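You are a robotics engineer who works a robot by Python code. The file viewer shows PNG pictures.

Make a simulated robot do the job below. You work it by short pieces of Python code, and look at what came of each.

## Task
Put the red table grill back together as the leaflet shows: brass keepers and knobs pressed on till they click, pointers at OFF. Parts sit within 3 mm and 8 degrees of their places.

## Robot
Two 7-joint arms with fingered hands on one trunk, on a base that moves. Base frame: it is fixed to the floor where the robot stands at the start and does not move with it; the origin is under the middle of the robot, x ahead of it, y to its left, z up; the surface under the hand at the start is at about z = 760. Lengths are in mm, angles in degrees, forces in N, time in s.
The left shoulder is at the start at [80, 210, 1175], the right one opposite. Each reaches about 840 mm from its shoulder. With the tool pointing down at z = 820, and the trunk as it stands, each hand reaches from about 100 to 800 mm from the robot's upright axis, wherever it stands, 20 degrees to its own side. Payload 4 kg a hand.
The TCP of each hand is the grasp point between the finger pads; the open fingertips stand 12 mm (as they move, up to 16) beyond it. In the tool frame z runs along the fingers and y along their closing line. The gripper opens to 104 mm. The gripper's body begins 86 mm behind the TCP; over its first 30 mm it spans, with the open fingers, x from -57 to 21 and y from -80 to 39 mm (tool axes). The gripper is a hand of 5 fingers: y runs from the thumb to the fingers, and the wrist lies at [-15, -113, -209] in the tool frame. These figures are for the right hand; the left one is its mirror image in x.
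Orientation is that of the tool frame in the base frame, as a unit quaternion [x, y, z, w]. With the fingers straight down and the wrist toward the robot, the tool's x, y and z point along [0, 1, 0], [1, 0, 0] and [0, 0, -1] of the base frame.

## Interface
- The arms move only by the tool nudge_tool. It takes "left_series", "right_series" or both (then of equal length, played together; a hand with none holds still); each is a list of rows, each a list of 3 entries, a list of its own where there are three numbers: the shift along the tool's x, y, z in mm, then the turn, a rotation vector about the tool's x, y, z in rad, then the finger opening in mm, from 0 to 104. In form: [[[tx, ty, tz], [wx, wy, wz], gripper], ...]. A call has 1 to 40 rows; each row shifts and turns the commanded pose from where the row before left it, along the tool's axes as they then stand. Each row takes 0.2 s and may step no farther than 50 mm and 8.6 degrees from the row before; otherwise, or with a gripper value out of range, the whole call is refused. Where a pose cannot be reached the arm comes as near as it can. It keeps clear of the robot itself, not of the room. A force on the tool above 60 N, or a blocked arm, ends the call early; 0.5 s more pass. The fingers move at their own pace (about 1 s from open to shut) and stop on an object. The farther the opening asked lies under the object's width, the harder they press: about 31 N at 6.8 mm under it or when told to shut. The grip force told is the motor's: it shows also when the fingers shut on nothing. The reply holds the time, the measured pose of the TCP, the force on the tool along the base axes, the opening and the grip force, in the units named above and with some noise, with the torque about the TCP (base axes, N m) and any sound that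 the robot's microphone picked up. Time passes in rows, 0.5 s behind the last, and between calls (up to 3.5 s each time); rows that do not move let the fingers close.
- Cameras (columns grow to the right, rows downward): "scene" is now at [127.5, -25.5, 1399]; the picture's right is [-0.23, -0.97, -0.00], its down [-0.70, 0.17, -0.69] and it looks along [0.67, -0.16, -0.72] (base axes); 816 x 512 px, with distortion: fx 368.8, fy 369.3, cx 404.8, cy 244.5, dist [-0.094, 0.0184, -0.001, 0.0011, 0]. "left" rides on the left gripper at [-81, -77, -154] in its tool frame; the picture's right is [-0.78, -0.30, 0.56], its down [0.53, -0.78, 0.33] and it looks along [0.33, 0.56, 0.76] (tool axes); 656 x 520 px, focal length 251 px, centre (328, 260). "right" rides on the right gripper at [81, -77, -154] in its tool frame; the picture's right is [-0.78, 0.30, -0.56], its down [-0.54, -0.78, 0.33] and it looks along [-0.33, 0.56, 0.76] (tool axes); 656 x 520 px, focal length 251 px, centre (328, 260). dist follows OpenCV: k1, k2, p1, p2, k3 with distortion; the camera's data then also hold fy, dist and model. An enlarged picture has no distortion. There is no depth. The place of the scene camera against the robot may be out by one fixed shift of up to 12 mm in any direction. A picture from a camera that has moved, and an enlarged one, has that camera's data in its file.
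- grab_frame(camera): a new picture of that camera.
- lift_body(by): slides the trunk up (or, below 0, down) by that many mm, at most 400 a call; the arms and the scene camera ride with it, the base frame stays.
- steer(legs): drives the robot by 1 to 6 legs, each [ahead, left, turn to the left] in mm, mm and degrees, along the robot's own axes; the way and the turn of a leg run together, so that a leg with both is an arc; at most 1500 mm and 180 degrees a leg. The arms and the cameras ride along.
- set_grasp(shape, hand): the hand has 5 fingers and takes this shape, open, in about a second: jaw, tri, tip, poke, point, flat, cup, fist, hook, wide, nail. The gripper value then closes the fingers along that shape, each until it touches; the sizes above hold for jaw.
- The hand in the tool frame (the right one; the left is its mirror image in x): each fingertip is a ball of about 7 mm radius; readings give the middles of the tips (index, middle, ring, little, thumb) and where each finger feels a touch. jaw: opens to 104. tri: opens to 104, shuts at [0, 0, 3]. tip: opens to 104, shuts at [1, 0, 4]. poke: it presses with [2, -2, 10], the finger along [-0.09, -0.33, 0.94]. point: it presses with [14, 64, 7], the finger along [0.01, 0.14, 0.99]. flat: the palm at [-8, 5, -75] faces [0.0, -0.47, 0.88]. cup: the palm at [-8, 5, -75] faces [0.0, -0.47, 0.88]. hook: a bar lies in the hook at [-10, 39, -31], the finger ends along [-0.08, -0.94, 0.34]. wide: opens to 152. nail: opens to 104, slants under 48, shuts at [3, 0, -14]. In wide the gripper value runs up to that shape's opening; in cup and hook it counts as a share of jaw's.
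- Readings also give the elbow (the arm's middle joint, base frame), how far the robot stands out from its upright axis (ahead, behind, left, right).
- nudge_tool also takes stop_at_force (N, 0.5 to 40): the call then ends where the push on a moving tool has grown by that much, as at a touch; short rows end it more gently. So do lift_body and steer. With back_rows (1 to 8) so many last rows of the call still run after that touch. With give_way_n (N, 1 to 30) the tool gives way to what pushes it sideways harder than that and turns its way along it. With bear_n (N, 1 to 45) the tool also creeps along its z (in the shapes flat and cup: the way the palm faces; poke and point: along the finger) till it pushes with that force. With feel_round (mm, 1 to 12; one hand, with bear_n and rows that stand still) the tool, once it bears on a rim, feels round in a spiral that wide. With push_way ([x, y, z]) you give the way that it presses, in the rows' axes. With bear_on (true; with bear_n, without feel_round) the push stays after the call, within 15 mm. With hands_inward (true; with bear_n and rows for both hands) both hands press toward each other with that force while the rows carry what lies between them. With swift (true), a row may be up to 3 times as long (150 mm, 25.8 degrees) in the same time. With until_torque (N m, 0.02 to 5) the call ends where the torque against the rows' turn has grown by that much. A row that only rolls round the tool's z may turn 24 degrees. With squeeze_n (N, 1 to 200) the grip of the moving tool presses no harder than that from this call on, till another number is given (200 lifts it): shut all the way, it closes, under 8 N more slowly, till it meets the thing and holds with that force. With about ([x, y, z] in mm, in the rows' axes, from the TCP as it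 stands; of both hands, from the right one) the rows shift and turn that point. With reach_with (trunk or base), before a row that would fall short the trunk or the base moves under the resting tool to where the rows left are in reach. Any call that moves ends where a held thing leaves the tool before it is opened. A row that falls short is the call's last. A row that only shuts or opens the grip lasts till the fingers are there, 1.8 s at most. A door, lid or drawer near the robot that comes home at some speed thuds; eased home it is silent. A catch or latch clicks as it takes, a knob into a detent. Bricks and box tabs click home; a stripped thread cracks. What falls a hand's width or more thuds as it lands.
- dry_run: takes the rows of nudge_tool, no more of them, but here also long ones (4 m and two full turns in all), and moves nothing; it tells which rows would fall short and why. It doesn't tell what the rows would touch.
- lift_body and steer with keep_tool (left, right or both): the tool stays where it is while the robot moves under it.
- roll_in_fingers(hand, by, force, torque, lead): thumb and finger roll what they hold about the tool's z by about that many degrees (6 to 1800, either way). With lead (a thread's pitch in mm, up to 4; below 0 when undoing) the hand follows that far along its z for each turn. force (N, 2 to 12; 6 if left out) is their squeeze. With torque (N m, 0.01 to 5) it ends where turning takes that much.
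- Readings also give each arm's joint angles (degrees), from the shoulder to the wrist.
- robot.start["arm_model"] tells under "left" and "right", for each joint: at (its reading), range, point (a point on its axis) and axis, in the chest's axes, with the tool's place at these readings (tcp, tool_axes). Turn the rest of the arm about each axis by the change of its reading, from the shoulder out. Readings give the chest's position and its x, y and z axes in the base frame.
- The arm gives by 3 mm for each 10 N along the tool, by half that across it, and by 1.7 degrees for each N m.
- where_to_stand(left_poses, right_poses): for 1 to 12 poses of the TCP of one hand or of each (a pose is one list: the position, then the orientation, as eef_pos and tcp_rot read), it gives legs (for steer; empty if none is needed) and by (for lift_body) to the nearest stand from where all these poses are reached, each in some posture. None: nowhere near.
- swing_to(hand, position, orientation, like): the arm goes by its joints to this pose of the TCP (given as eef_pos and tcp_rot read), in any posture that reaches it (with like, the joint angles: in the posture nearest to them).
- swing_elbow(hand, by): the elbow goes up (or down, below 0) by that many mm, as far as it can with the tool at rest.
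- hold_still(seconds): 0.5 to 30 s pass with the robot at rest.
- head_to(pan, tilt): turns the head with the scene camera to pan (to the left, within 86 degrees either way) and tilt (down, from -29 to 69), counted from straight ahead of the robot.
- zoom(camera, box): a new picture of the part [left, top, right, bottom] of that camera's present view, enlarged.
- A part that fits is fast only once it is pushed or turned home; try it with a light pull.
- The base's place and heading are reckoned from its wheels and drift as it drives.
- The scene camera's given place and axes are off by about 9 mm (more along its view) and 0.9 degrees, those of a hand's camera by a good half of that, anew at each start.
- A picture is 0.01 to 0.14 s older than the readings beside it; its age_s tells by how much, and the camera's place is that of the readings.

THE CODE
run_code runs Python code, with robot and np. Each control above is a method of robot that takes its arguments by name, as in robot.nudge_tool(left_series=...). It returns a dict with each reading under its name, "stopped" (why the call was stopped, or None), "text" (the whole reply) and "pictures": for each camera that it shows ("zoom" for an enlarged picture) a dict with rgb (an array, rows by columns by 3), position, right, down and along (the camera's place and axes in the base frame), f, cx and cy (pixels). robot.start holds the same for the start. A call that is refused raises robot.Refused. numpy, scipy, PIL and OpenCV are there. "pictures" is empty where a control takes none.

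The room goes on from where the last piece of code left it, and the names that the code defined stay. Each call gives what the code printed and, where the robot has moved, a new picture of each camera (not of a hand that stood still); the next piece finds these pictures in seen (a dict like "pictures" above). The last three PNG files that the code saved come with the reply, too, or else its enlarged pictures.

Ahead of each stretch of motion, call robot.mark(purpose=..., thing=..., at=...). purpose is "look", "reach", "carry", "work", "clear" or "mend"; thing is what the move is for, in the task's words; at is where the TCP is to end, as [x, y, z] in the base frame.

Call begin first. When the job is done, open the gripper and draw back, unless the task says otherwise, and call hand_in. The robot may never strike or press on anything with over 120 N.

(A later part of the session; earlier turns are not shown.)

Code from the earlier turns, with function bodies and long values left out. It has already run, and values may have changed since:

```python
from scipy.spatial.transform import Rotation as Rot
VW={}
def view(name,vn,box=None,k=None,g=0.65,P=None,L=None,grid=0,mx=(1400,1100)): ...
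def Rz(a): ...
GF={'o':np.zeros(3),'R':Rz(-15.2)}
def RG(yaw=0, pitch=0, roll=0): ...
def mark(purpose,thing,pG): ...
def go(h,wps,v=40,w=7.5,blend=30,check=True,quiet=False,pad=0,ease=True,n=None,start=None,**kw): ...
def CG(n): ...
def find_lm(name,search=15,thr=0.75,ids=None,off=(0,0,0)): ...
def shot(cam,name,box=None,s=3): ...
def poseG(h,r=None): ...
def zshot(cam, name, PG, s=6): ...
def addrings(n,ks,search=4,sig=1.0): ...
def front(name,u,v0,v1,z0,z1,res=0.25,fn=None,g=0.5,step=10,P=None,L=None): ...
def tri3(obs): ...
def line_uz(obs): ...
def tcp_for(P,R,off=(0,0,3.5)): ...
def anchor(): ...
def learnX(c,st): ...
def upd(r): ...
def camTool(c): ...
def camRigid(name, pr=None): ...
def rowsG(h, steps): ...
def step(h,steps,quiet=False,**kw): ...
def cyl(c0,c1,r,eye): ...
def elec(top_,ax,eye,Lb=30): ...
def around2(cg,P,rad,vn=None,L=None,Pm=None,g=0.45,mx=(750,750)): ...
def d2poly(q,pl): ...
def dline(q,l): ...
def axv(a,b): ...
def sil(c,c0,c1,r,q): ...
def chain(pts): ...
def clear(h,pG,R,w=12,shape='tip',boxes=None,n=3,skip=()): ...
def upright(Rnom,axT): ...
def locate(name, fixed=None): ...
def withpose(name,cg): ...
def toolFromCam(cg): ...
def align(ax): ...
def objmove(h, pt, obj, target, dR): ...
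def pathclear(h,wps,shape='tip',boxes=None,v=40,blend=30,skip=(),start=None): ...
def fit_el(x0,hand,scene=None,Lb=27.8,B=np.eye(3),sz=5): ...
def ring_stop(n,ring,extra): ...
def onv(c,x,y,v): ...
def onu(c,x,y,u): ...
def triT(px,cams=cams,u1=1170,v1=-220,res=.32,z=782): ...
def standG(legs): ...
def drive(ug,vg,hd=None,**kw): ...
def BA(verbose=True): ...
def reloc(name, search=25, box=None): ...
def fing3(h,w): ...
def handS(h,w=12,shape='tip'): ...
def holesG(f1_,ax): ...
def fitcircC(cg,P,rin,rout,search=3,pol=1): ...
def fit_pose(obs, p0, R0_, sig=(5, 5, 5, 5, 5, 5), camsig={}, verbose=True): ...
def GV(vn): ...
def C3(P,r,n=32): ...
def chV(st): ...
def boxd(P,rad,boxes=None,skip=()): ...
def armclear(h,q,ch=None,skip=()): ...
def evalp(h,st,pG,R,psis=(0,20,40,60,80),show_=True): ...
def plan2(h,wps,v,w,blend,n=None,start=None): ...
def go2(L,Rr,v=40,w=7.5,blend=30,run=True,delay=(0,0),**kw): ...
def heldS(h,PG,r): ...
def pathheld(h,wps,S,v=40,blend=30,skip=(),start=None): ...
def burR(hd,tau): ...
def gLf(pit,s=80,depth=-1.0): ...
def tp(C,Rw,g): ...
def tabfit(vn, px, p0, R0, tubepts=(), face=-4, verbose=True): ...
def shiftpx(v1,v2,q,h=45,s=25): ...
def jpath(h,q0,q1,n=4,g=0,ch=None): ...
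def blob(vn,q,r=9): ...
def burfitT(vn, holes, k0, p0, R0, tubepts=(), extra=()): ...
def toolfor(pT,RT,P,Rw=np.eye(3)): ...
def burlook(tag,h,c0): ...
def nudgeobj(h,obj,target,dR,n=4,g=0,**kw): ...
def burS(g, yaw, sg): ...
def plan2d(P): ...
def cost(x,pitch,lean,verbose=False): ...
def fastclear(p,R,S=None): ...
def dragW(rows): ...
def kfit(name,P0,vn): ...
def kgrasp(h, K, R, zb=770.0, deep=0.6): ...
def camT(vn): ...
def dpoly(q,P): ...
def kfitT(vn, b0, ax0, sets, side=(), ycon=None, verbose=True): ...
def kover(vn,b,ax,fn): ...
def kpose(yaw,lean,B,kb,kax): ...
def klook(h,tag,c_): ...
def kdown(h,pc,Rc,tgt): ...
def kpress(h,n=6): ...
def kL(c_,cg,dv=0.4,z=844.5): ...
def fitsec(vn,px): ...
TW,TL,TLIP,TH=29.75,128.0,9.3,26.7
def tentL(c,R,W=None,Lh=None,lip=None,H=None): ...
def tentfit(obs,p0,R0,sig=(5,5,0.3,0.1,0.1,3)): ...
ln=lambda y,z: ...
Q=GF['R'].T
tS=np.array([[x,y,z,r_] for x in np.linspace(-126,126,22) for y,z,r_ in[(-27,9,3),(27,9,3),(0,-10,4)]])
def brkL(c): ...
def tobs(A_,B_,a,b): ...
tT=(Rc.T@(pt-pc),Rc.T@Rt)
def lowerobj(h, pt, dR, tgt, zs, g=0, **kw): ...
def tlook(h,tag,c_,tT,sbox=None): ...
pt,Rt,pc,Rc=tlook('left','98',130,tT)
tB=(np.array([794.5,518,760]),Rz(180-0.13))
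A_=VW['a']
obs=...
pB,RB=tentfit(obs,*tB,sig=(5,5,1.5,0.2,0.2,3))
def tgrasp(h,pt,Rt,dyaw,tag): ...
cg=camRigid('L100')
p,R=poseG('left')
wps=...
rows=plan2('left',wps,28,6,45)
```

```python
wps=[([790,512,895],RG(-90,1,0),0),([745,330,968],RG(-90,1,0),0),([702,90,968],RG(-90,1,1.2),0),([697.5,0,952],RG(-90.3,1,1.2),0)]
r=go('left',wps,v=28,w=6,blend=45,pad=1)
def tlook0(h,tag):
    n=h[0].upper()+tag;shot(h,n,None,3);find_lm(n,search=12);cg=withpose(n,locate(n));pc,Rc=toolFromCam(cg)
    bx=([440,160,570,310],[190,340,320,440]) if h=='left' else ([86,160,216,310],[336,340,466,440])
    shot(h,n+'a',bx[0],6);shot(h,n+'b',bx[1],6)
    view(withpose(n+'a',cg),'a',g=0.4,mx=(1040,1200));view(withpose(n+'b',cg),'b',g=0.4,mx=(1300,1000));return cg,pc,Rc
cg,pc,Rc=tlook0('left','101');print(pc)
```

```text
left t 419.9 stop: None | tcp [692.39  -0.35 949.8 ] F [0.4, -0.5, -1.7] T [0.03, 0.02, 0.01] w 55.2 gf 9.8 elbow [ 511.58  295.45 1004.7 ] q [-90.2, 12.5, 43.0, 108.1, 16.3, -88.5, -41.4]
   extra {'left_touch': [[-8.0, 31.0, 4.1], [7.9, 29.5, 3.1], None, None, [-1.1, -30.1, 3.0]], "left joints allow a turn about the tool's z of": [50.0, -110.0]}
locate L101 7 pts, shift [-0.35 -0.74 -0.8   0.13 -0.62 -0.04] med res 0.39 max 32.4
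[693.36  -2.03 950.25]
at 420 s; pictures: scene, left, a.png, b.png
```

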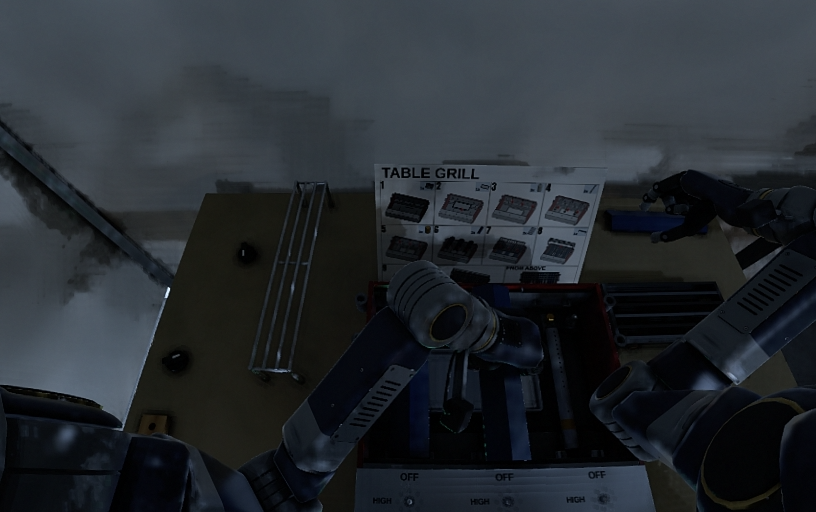

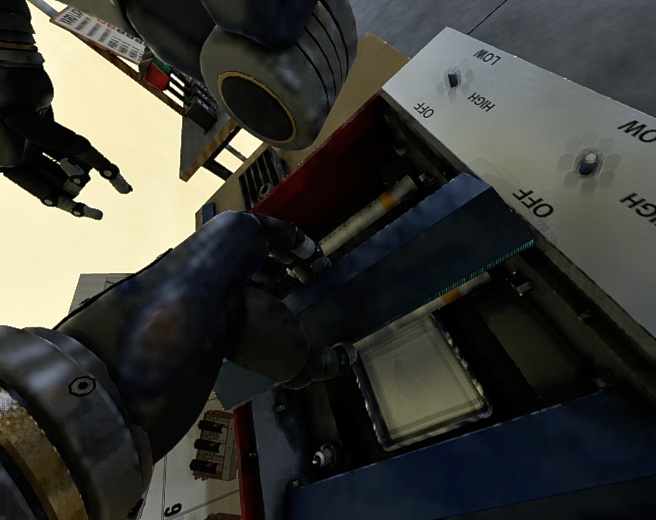

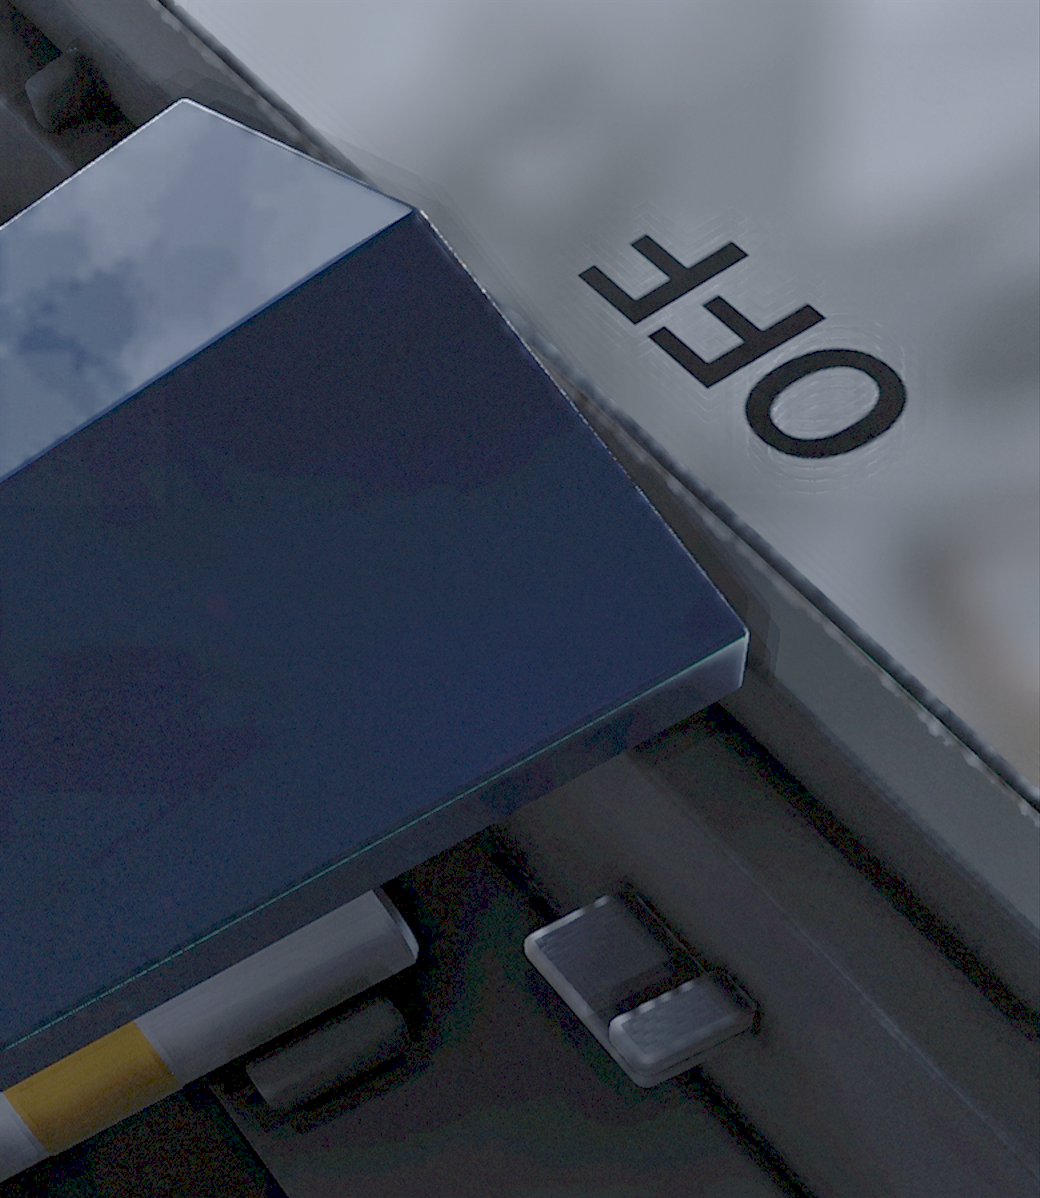

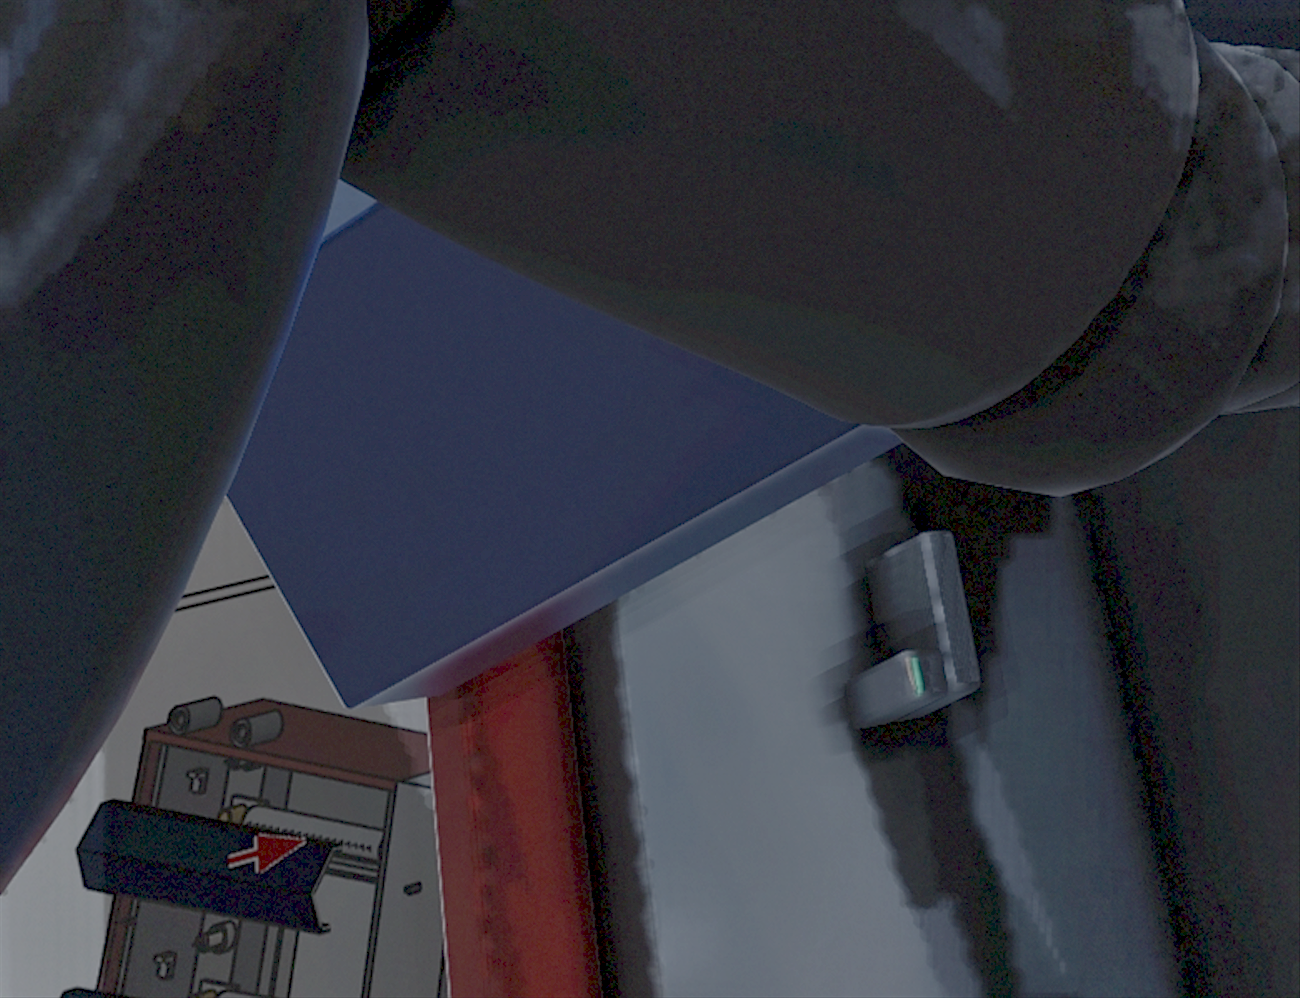

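```python
obs=tobs(VW['a'],VW['b'],[(183,99),(417,209),(749,633),(742,686),(0,228),(0,482),(0,1093)],[(348,707),(443,695),(350,221),(900,442)])
pt,Rt=fit_pose(obs,pc+Rc@tT[0],Rc@tT[1],sig=(3,0.7,1.5,2,2,2))
tT=(Rc.T@(pt-pc),Rc.T@Rt);print(tT[0],Rot.from_matrix(tT[1]).as_rotvec(degrees=True))
L=tentL(pt,Rt)+brkL(0)
view(withpose('L101a',cg),'a',g=0.4,L=L,mx=(1040,1200));view(withpose('L101b',cg),'b',g=0.4,L=L,mx=(1300,1000))
zshot('scene','S101',np.array([[u,v,z] for u in(550,845) for v in(-45,170) for z in(880,950)]),4);view(CG('S101'),'c',g=0.4,L=L+brkL(130)+tentL([698,130.5,877.5],Rz(0)),mx=(1300,1300));
```

```text
pose [693.71  -1.89 937.92] ypr [-179.75    0.02    0.93] sd [0.23 0.23 0.33 0.47 0.26 0.13] camshift [] maxres 0.8
[ 0.01 -0.4  12.32] [  1.02 178.47   0.48]
at 420 s; pictures: a.png, b.png, c.png
```

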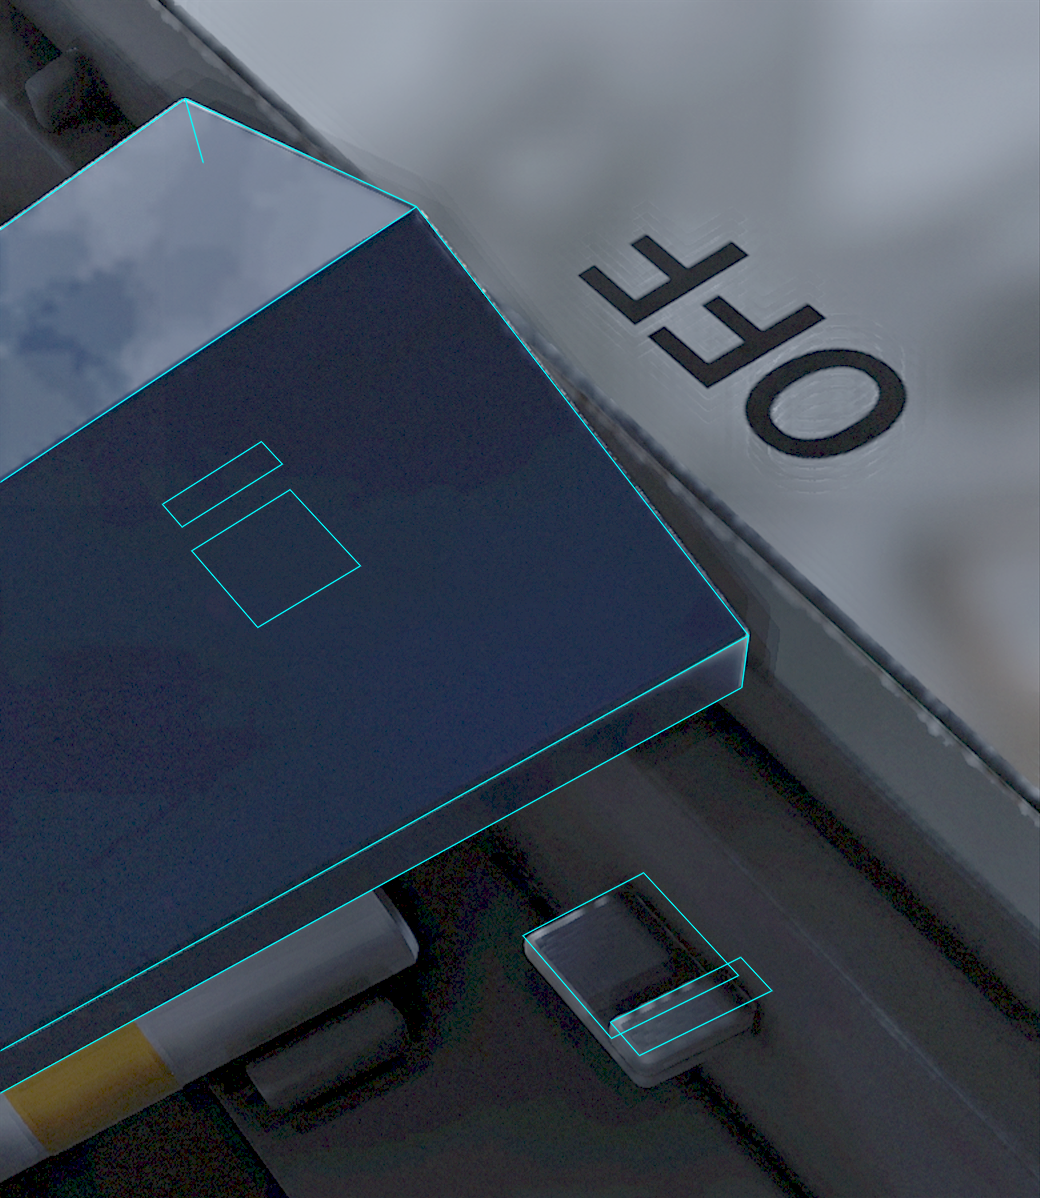

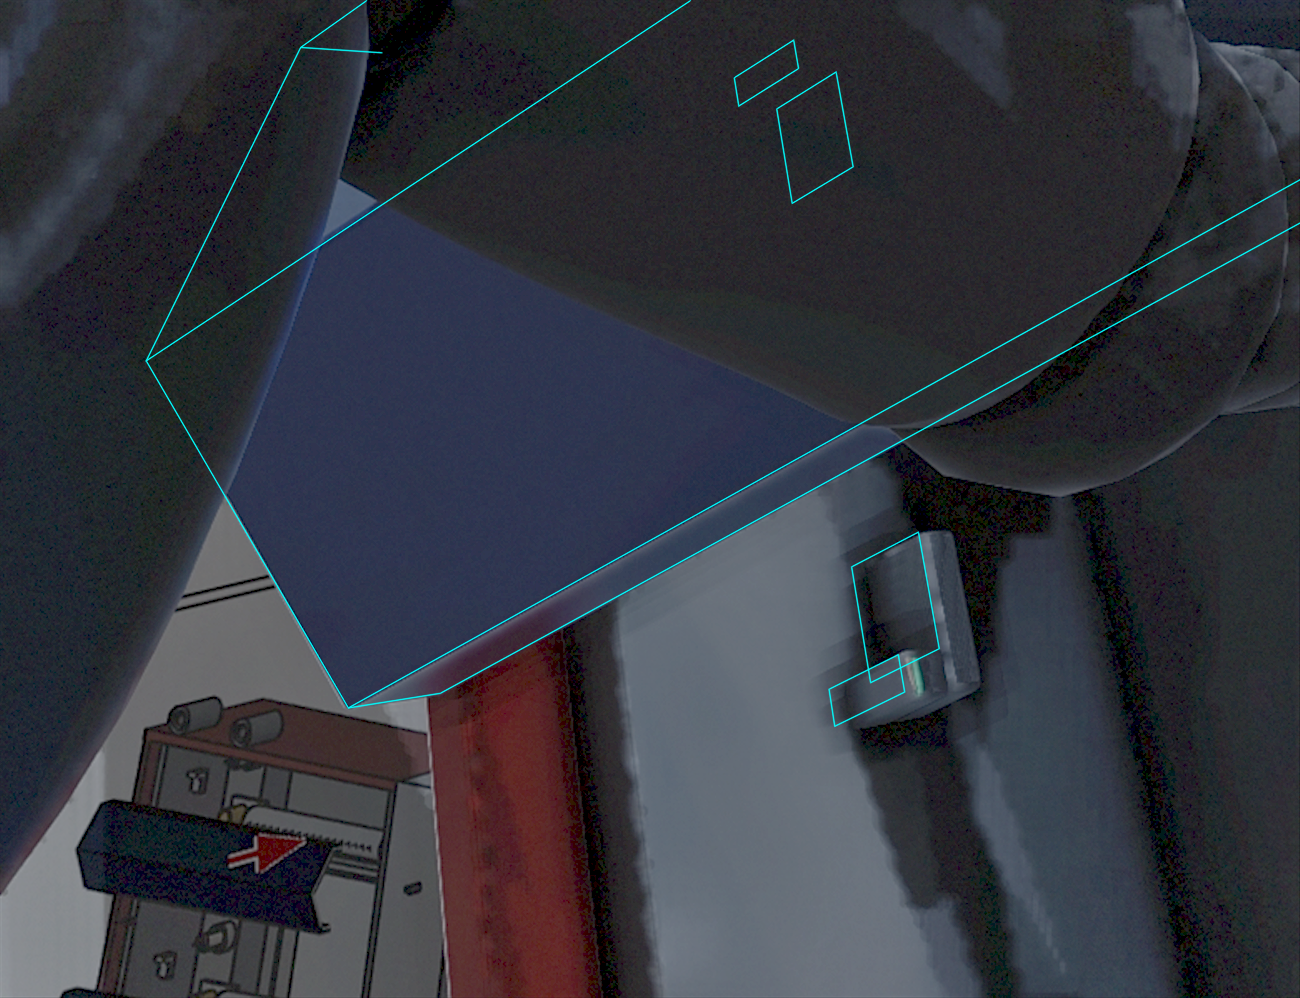

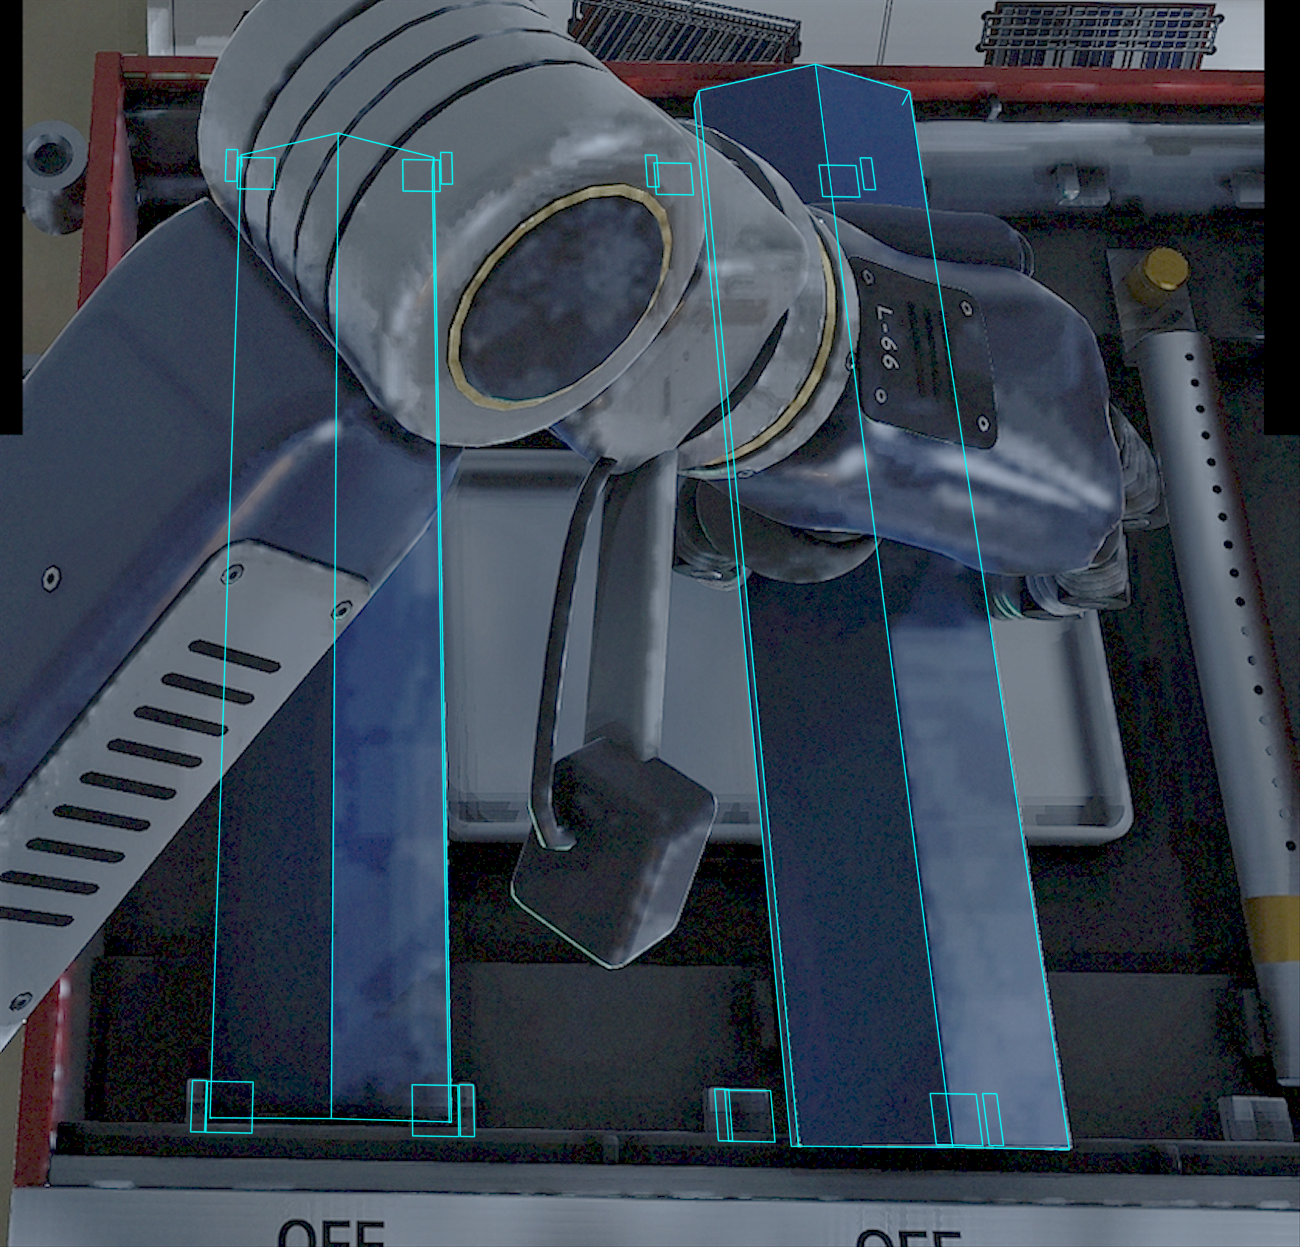

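```python
r=lowerobj('left',pt,Rz(180)@Rt.T,[698.0,0.2],[936,932,926,920,915,910,905,900,895,890],stop_at_force=2.5)
pt,Rt,pc,Rc=tlook('left','102',0,tT)
```

```text
left t 422.4 stop: None | tcp [696.59   0.99 902.9 ] F [0.7, -0.4, -2.2] T [0.0, 0.02, 0.01] w 55.1 gf 10.1 elbow [ 512.45  318.32 1001.2 ] q [-90.2, 7.5, 42.4, 102.2, 19.2, -79.4, -42.9]
   extra {'left_touch': [[-9.0, 31.0, 3.9], [8.4, 29.9, 3.7], None, None, [-1.0, -30.0, 3.2]], "left joints allow a turn about the tool's z of": [180.0, -120.0]}
locate L102 4 pts, shift [ 1.24 -1.12 -0.34 -0.03 -0.02 -0.09] med res 0.17 max 1.2
tent [698.16   0.29 890.23] [-179.81   -0.37   -0.08]
at 422 s; pictures: scene, left, a.png, b.png, c.png
```

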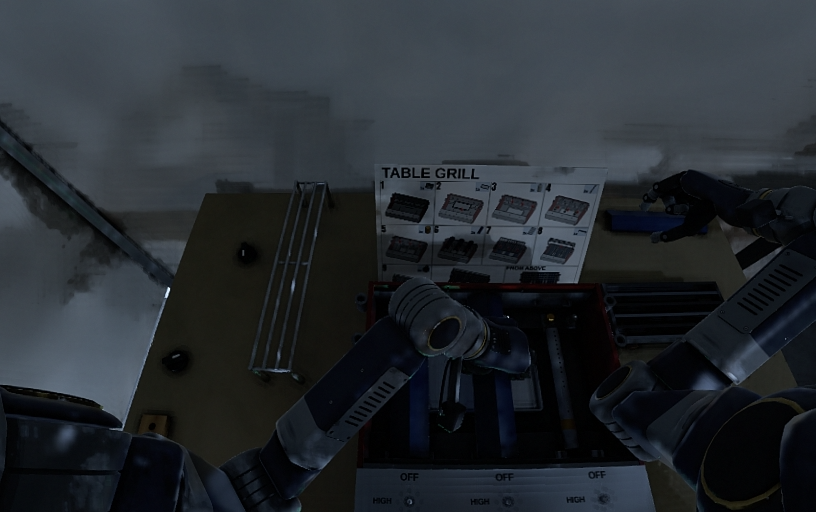

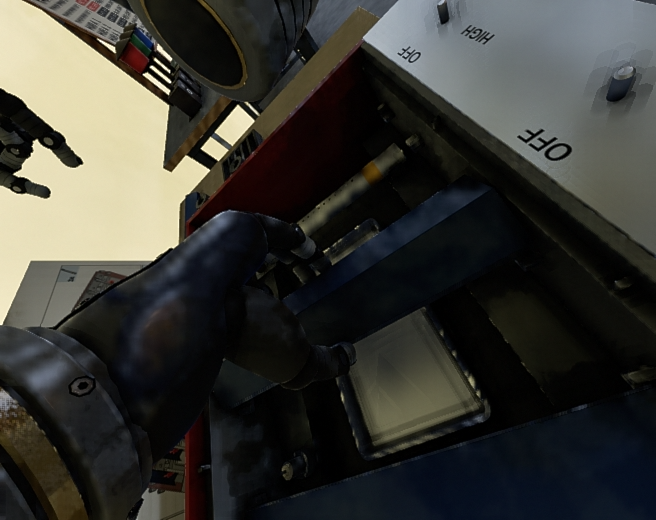

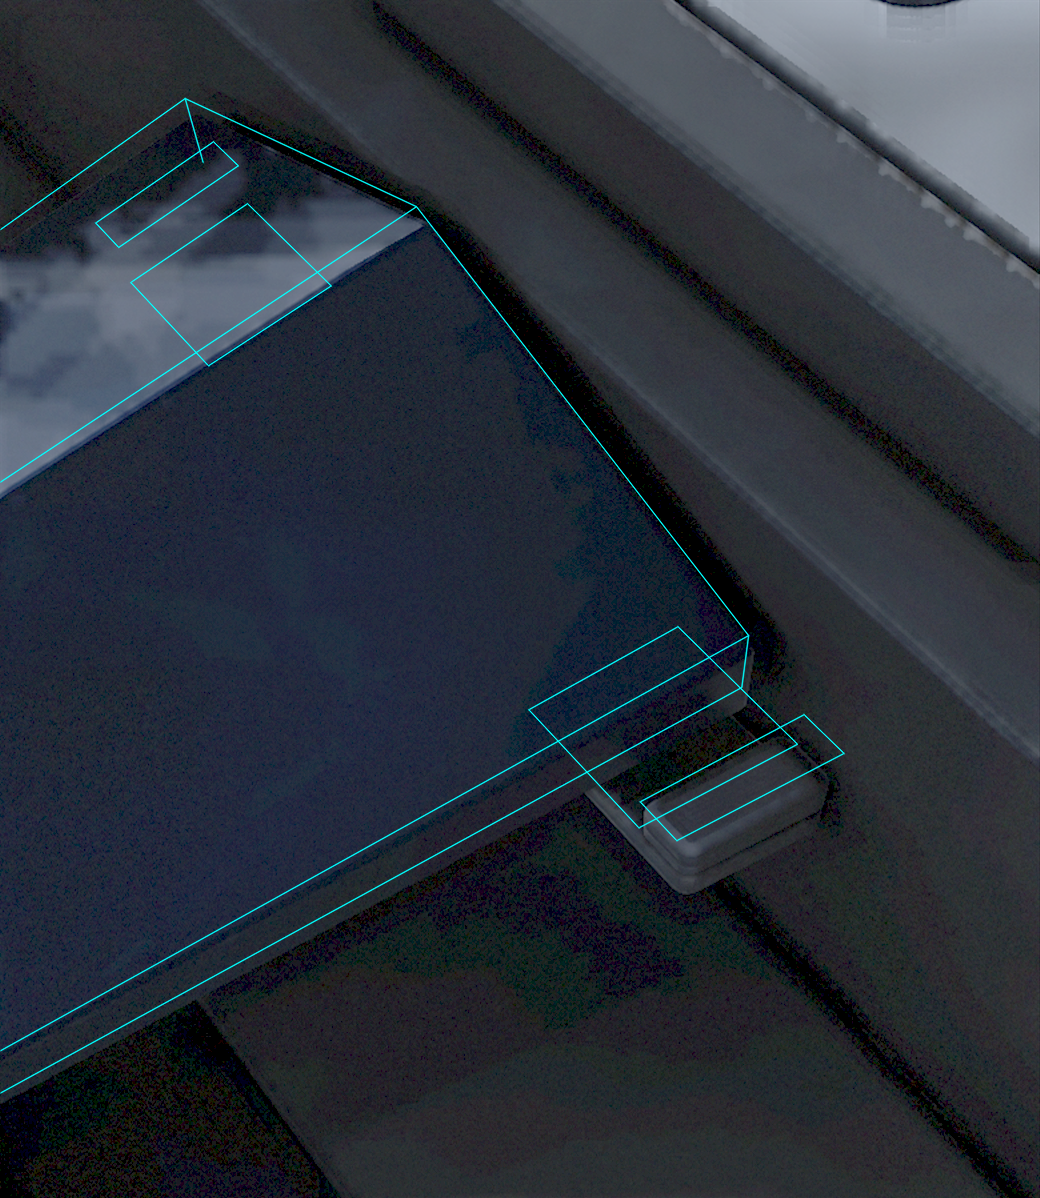

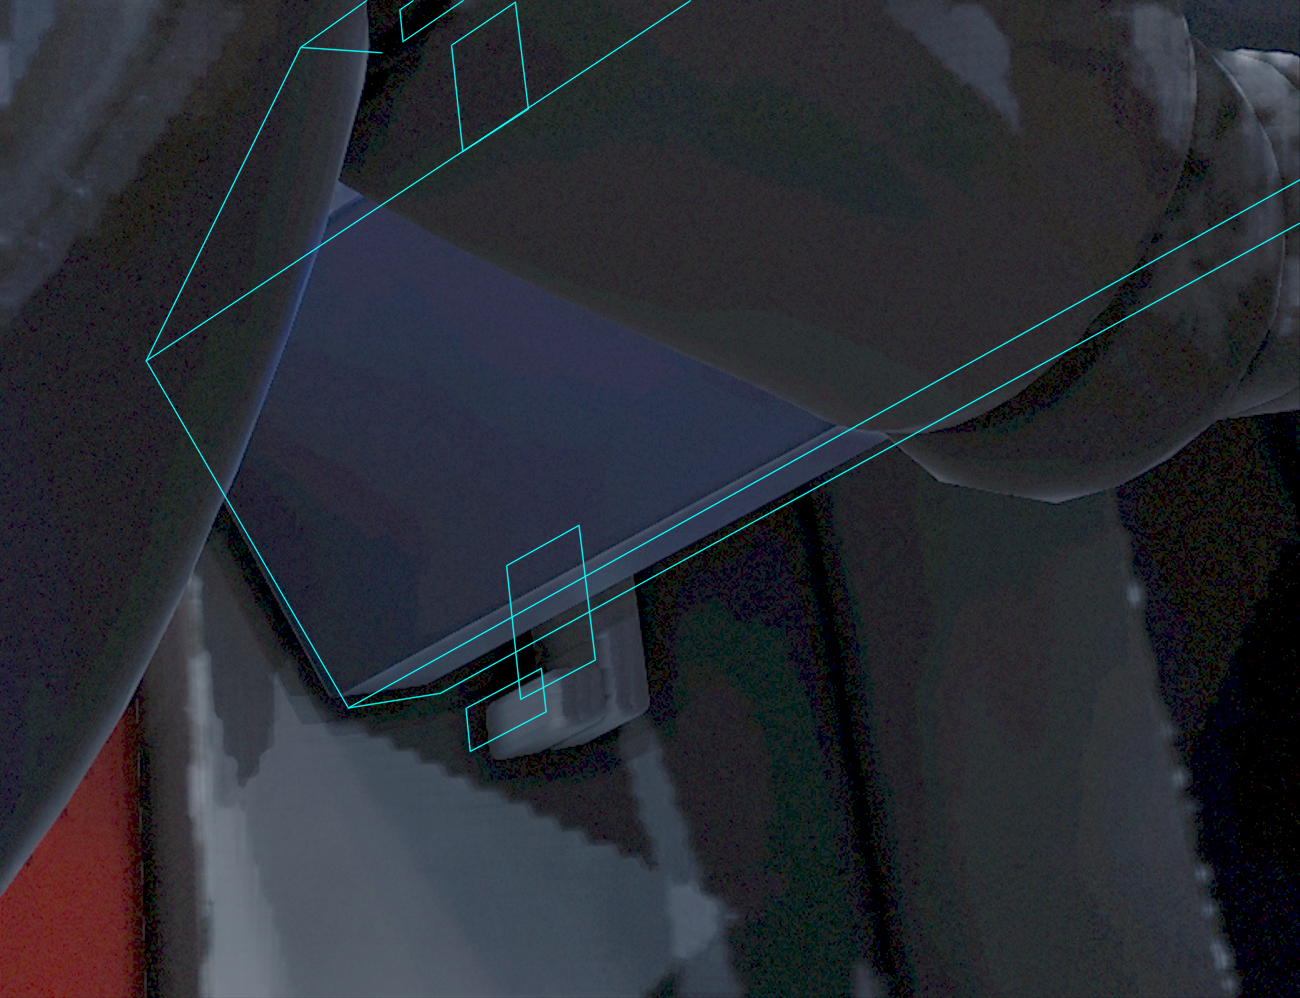

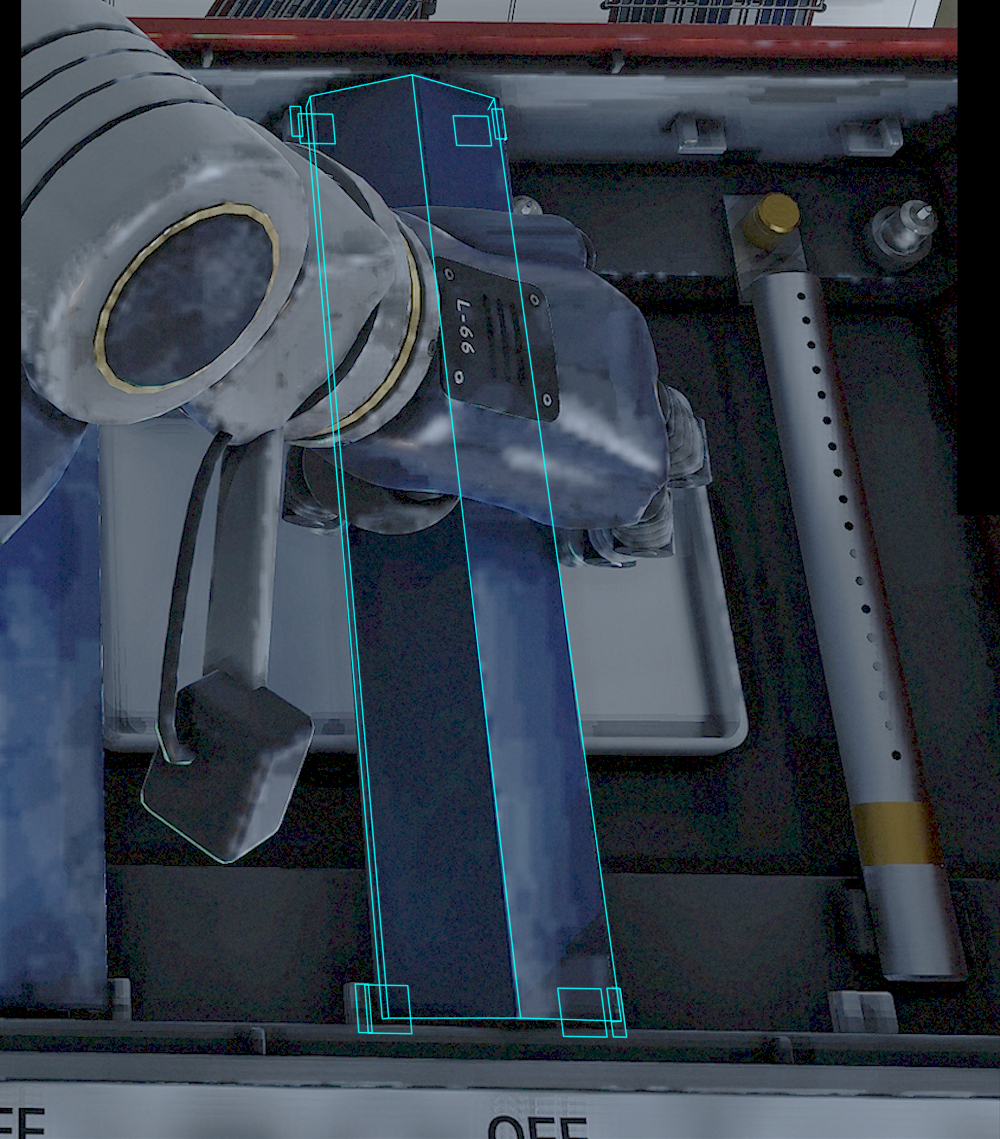

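```python
obs=tobs(VW['a'],VW['b'],[(190,117),(421,227),(753,652),(745,704),(0,246),(0,497),(0,1103)],[(337,696),(432,684),(345,205),(885,440)])
pt,Rt=fit_pose(obs,pc+Rc@tT[0],Rc@tT[1],sig=(3,0.7,1.0,2,2,2))
tT=(Rc.T@(pt-pc),Rc.T@Rt);print(tT[0],Rot.from_matrix(tT[1]).as_rotvec(degrees=True))
view(CG('S102'),'c',g=0.4,L=tentL(pt,Rt),mx=(1000,1300));
```

```text
pose [698.51   0.24 889.92] ypr [179.74  -0.06  -0.56] sd [0.23 0.23 0.36 0.51 0.26 0.13] camshift [] maxres 1.7
[ 0.35 -0.36 12.65] [  0.31 178.78   1.22]
at 422 s; pictures: c.png
```

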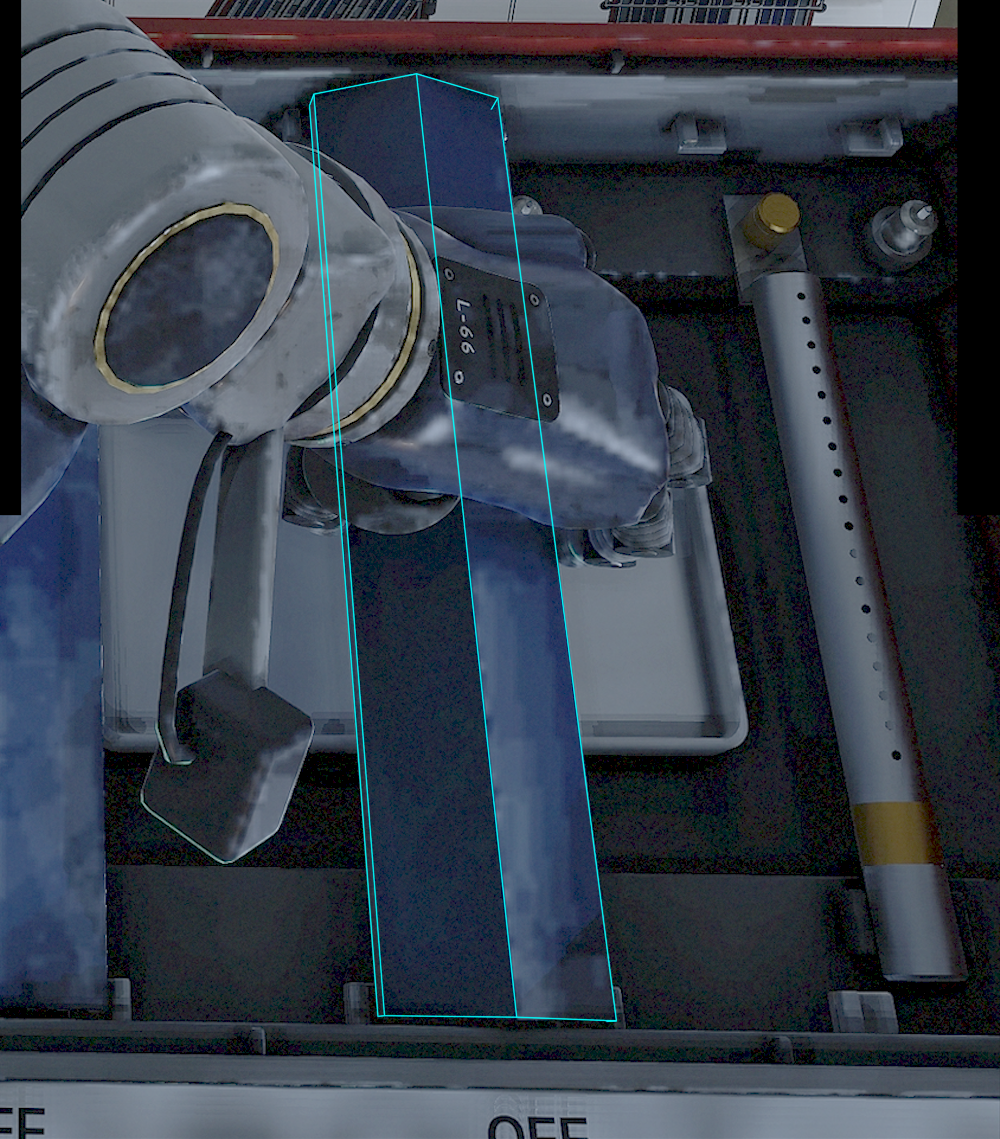

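```python
z0=poseG('left')[0][2]
r=lowerobj('left',pt,Rz(180)@Rt.T,[698.0,0.3],[888.5,887,885,883,881,879.5,878,876.5,875,873.5],stop_at_force=3.5)
print('bottom',pt[2]+poseG('left')[0][2]-z0)
pt,Rt,pc,Rc=tlook('left','103',0,tT)
```

```text
left t 424.8 stop: stopped in row 10 (left hand): the force on the tool changed by as much as was asked; the commanded pose now lies on the row's line, as far along as the tool got | tcp [696.62   2.95 890.7 ] F [-0.5, -0.2, -0.2] T [0.03, 0.03, 0.0] w 55.6 gf 9.7 elbow [ 512.32  328.89 1002.6 ] q [-90.2, 6.2, 42.0, 100.7, 20.2, -76.6, -43.1]
   extra {'left_touch': [[-8.8, 30.1, 4.2], [7.8, 30.4, 2.3], None, None, [-0.2, -29.7, 2.5]], "left joints allow a turn about the tool's z of": [70.0, -120.0], 'stopped in row 10 (left hand)': "the force on the tool changed by as much as was asked; the commanded pose now lies on the row's line, as far along as the tool got"}
bottom 877.7181227940042
locate L103 4 pts, shift [ 0.76 -2.55 -0.53  0.01 -0.13 -0.18] med res 0.71 max 15.9
tent [698.21   0.52 877.71] [179.93  -0.12  -0.2 ]
at 425 s; pictures: scene, left, a.png, b.png, c.png
```

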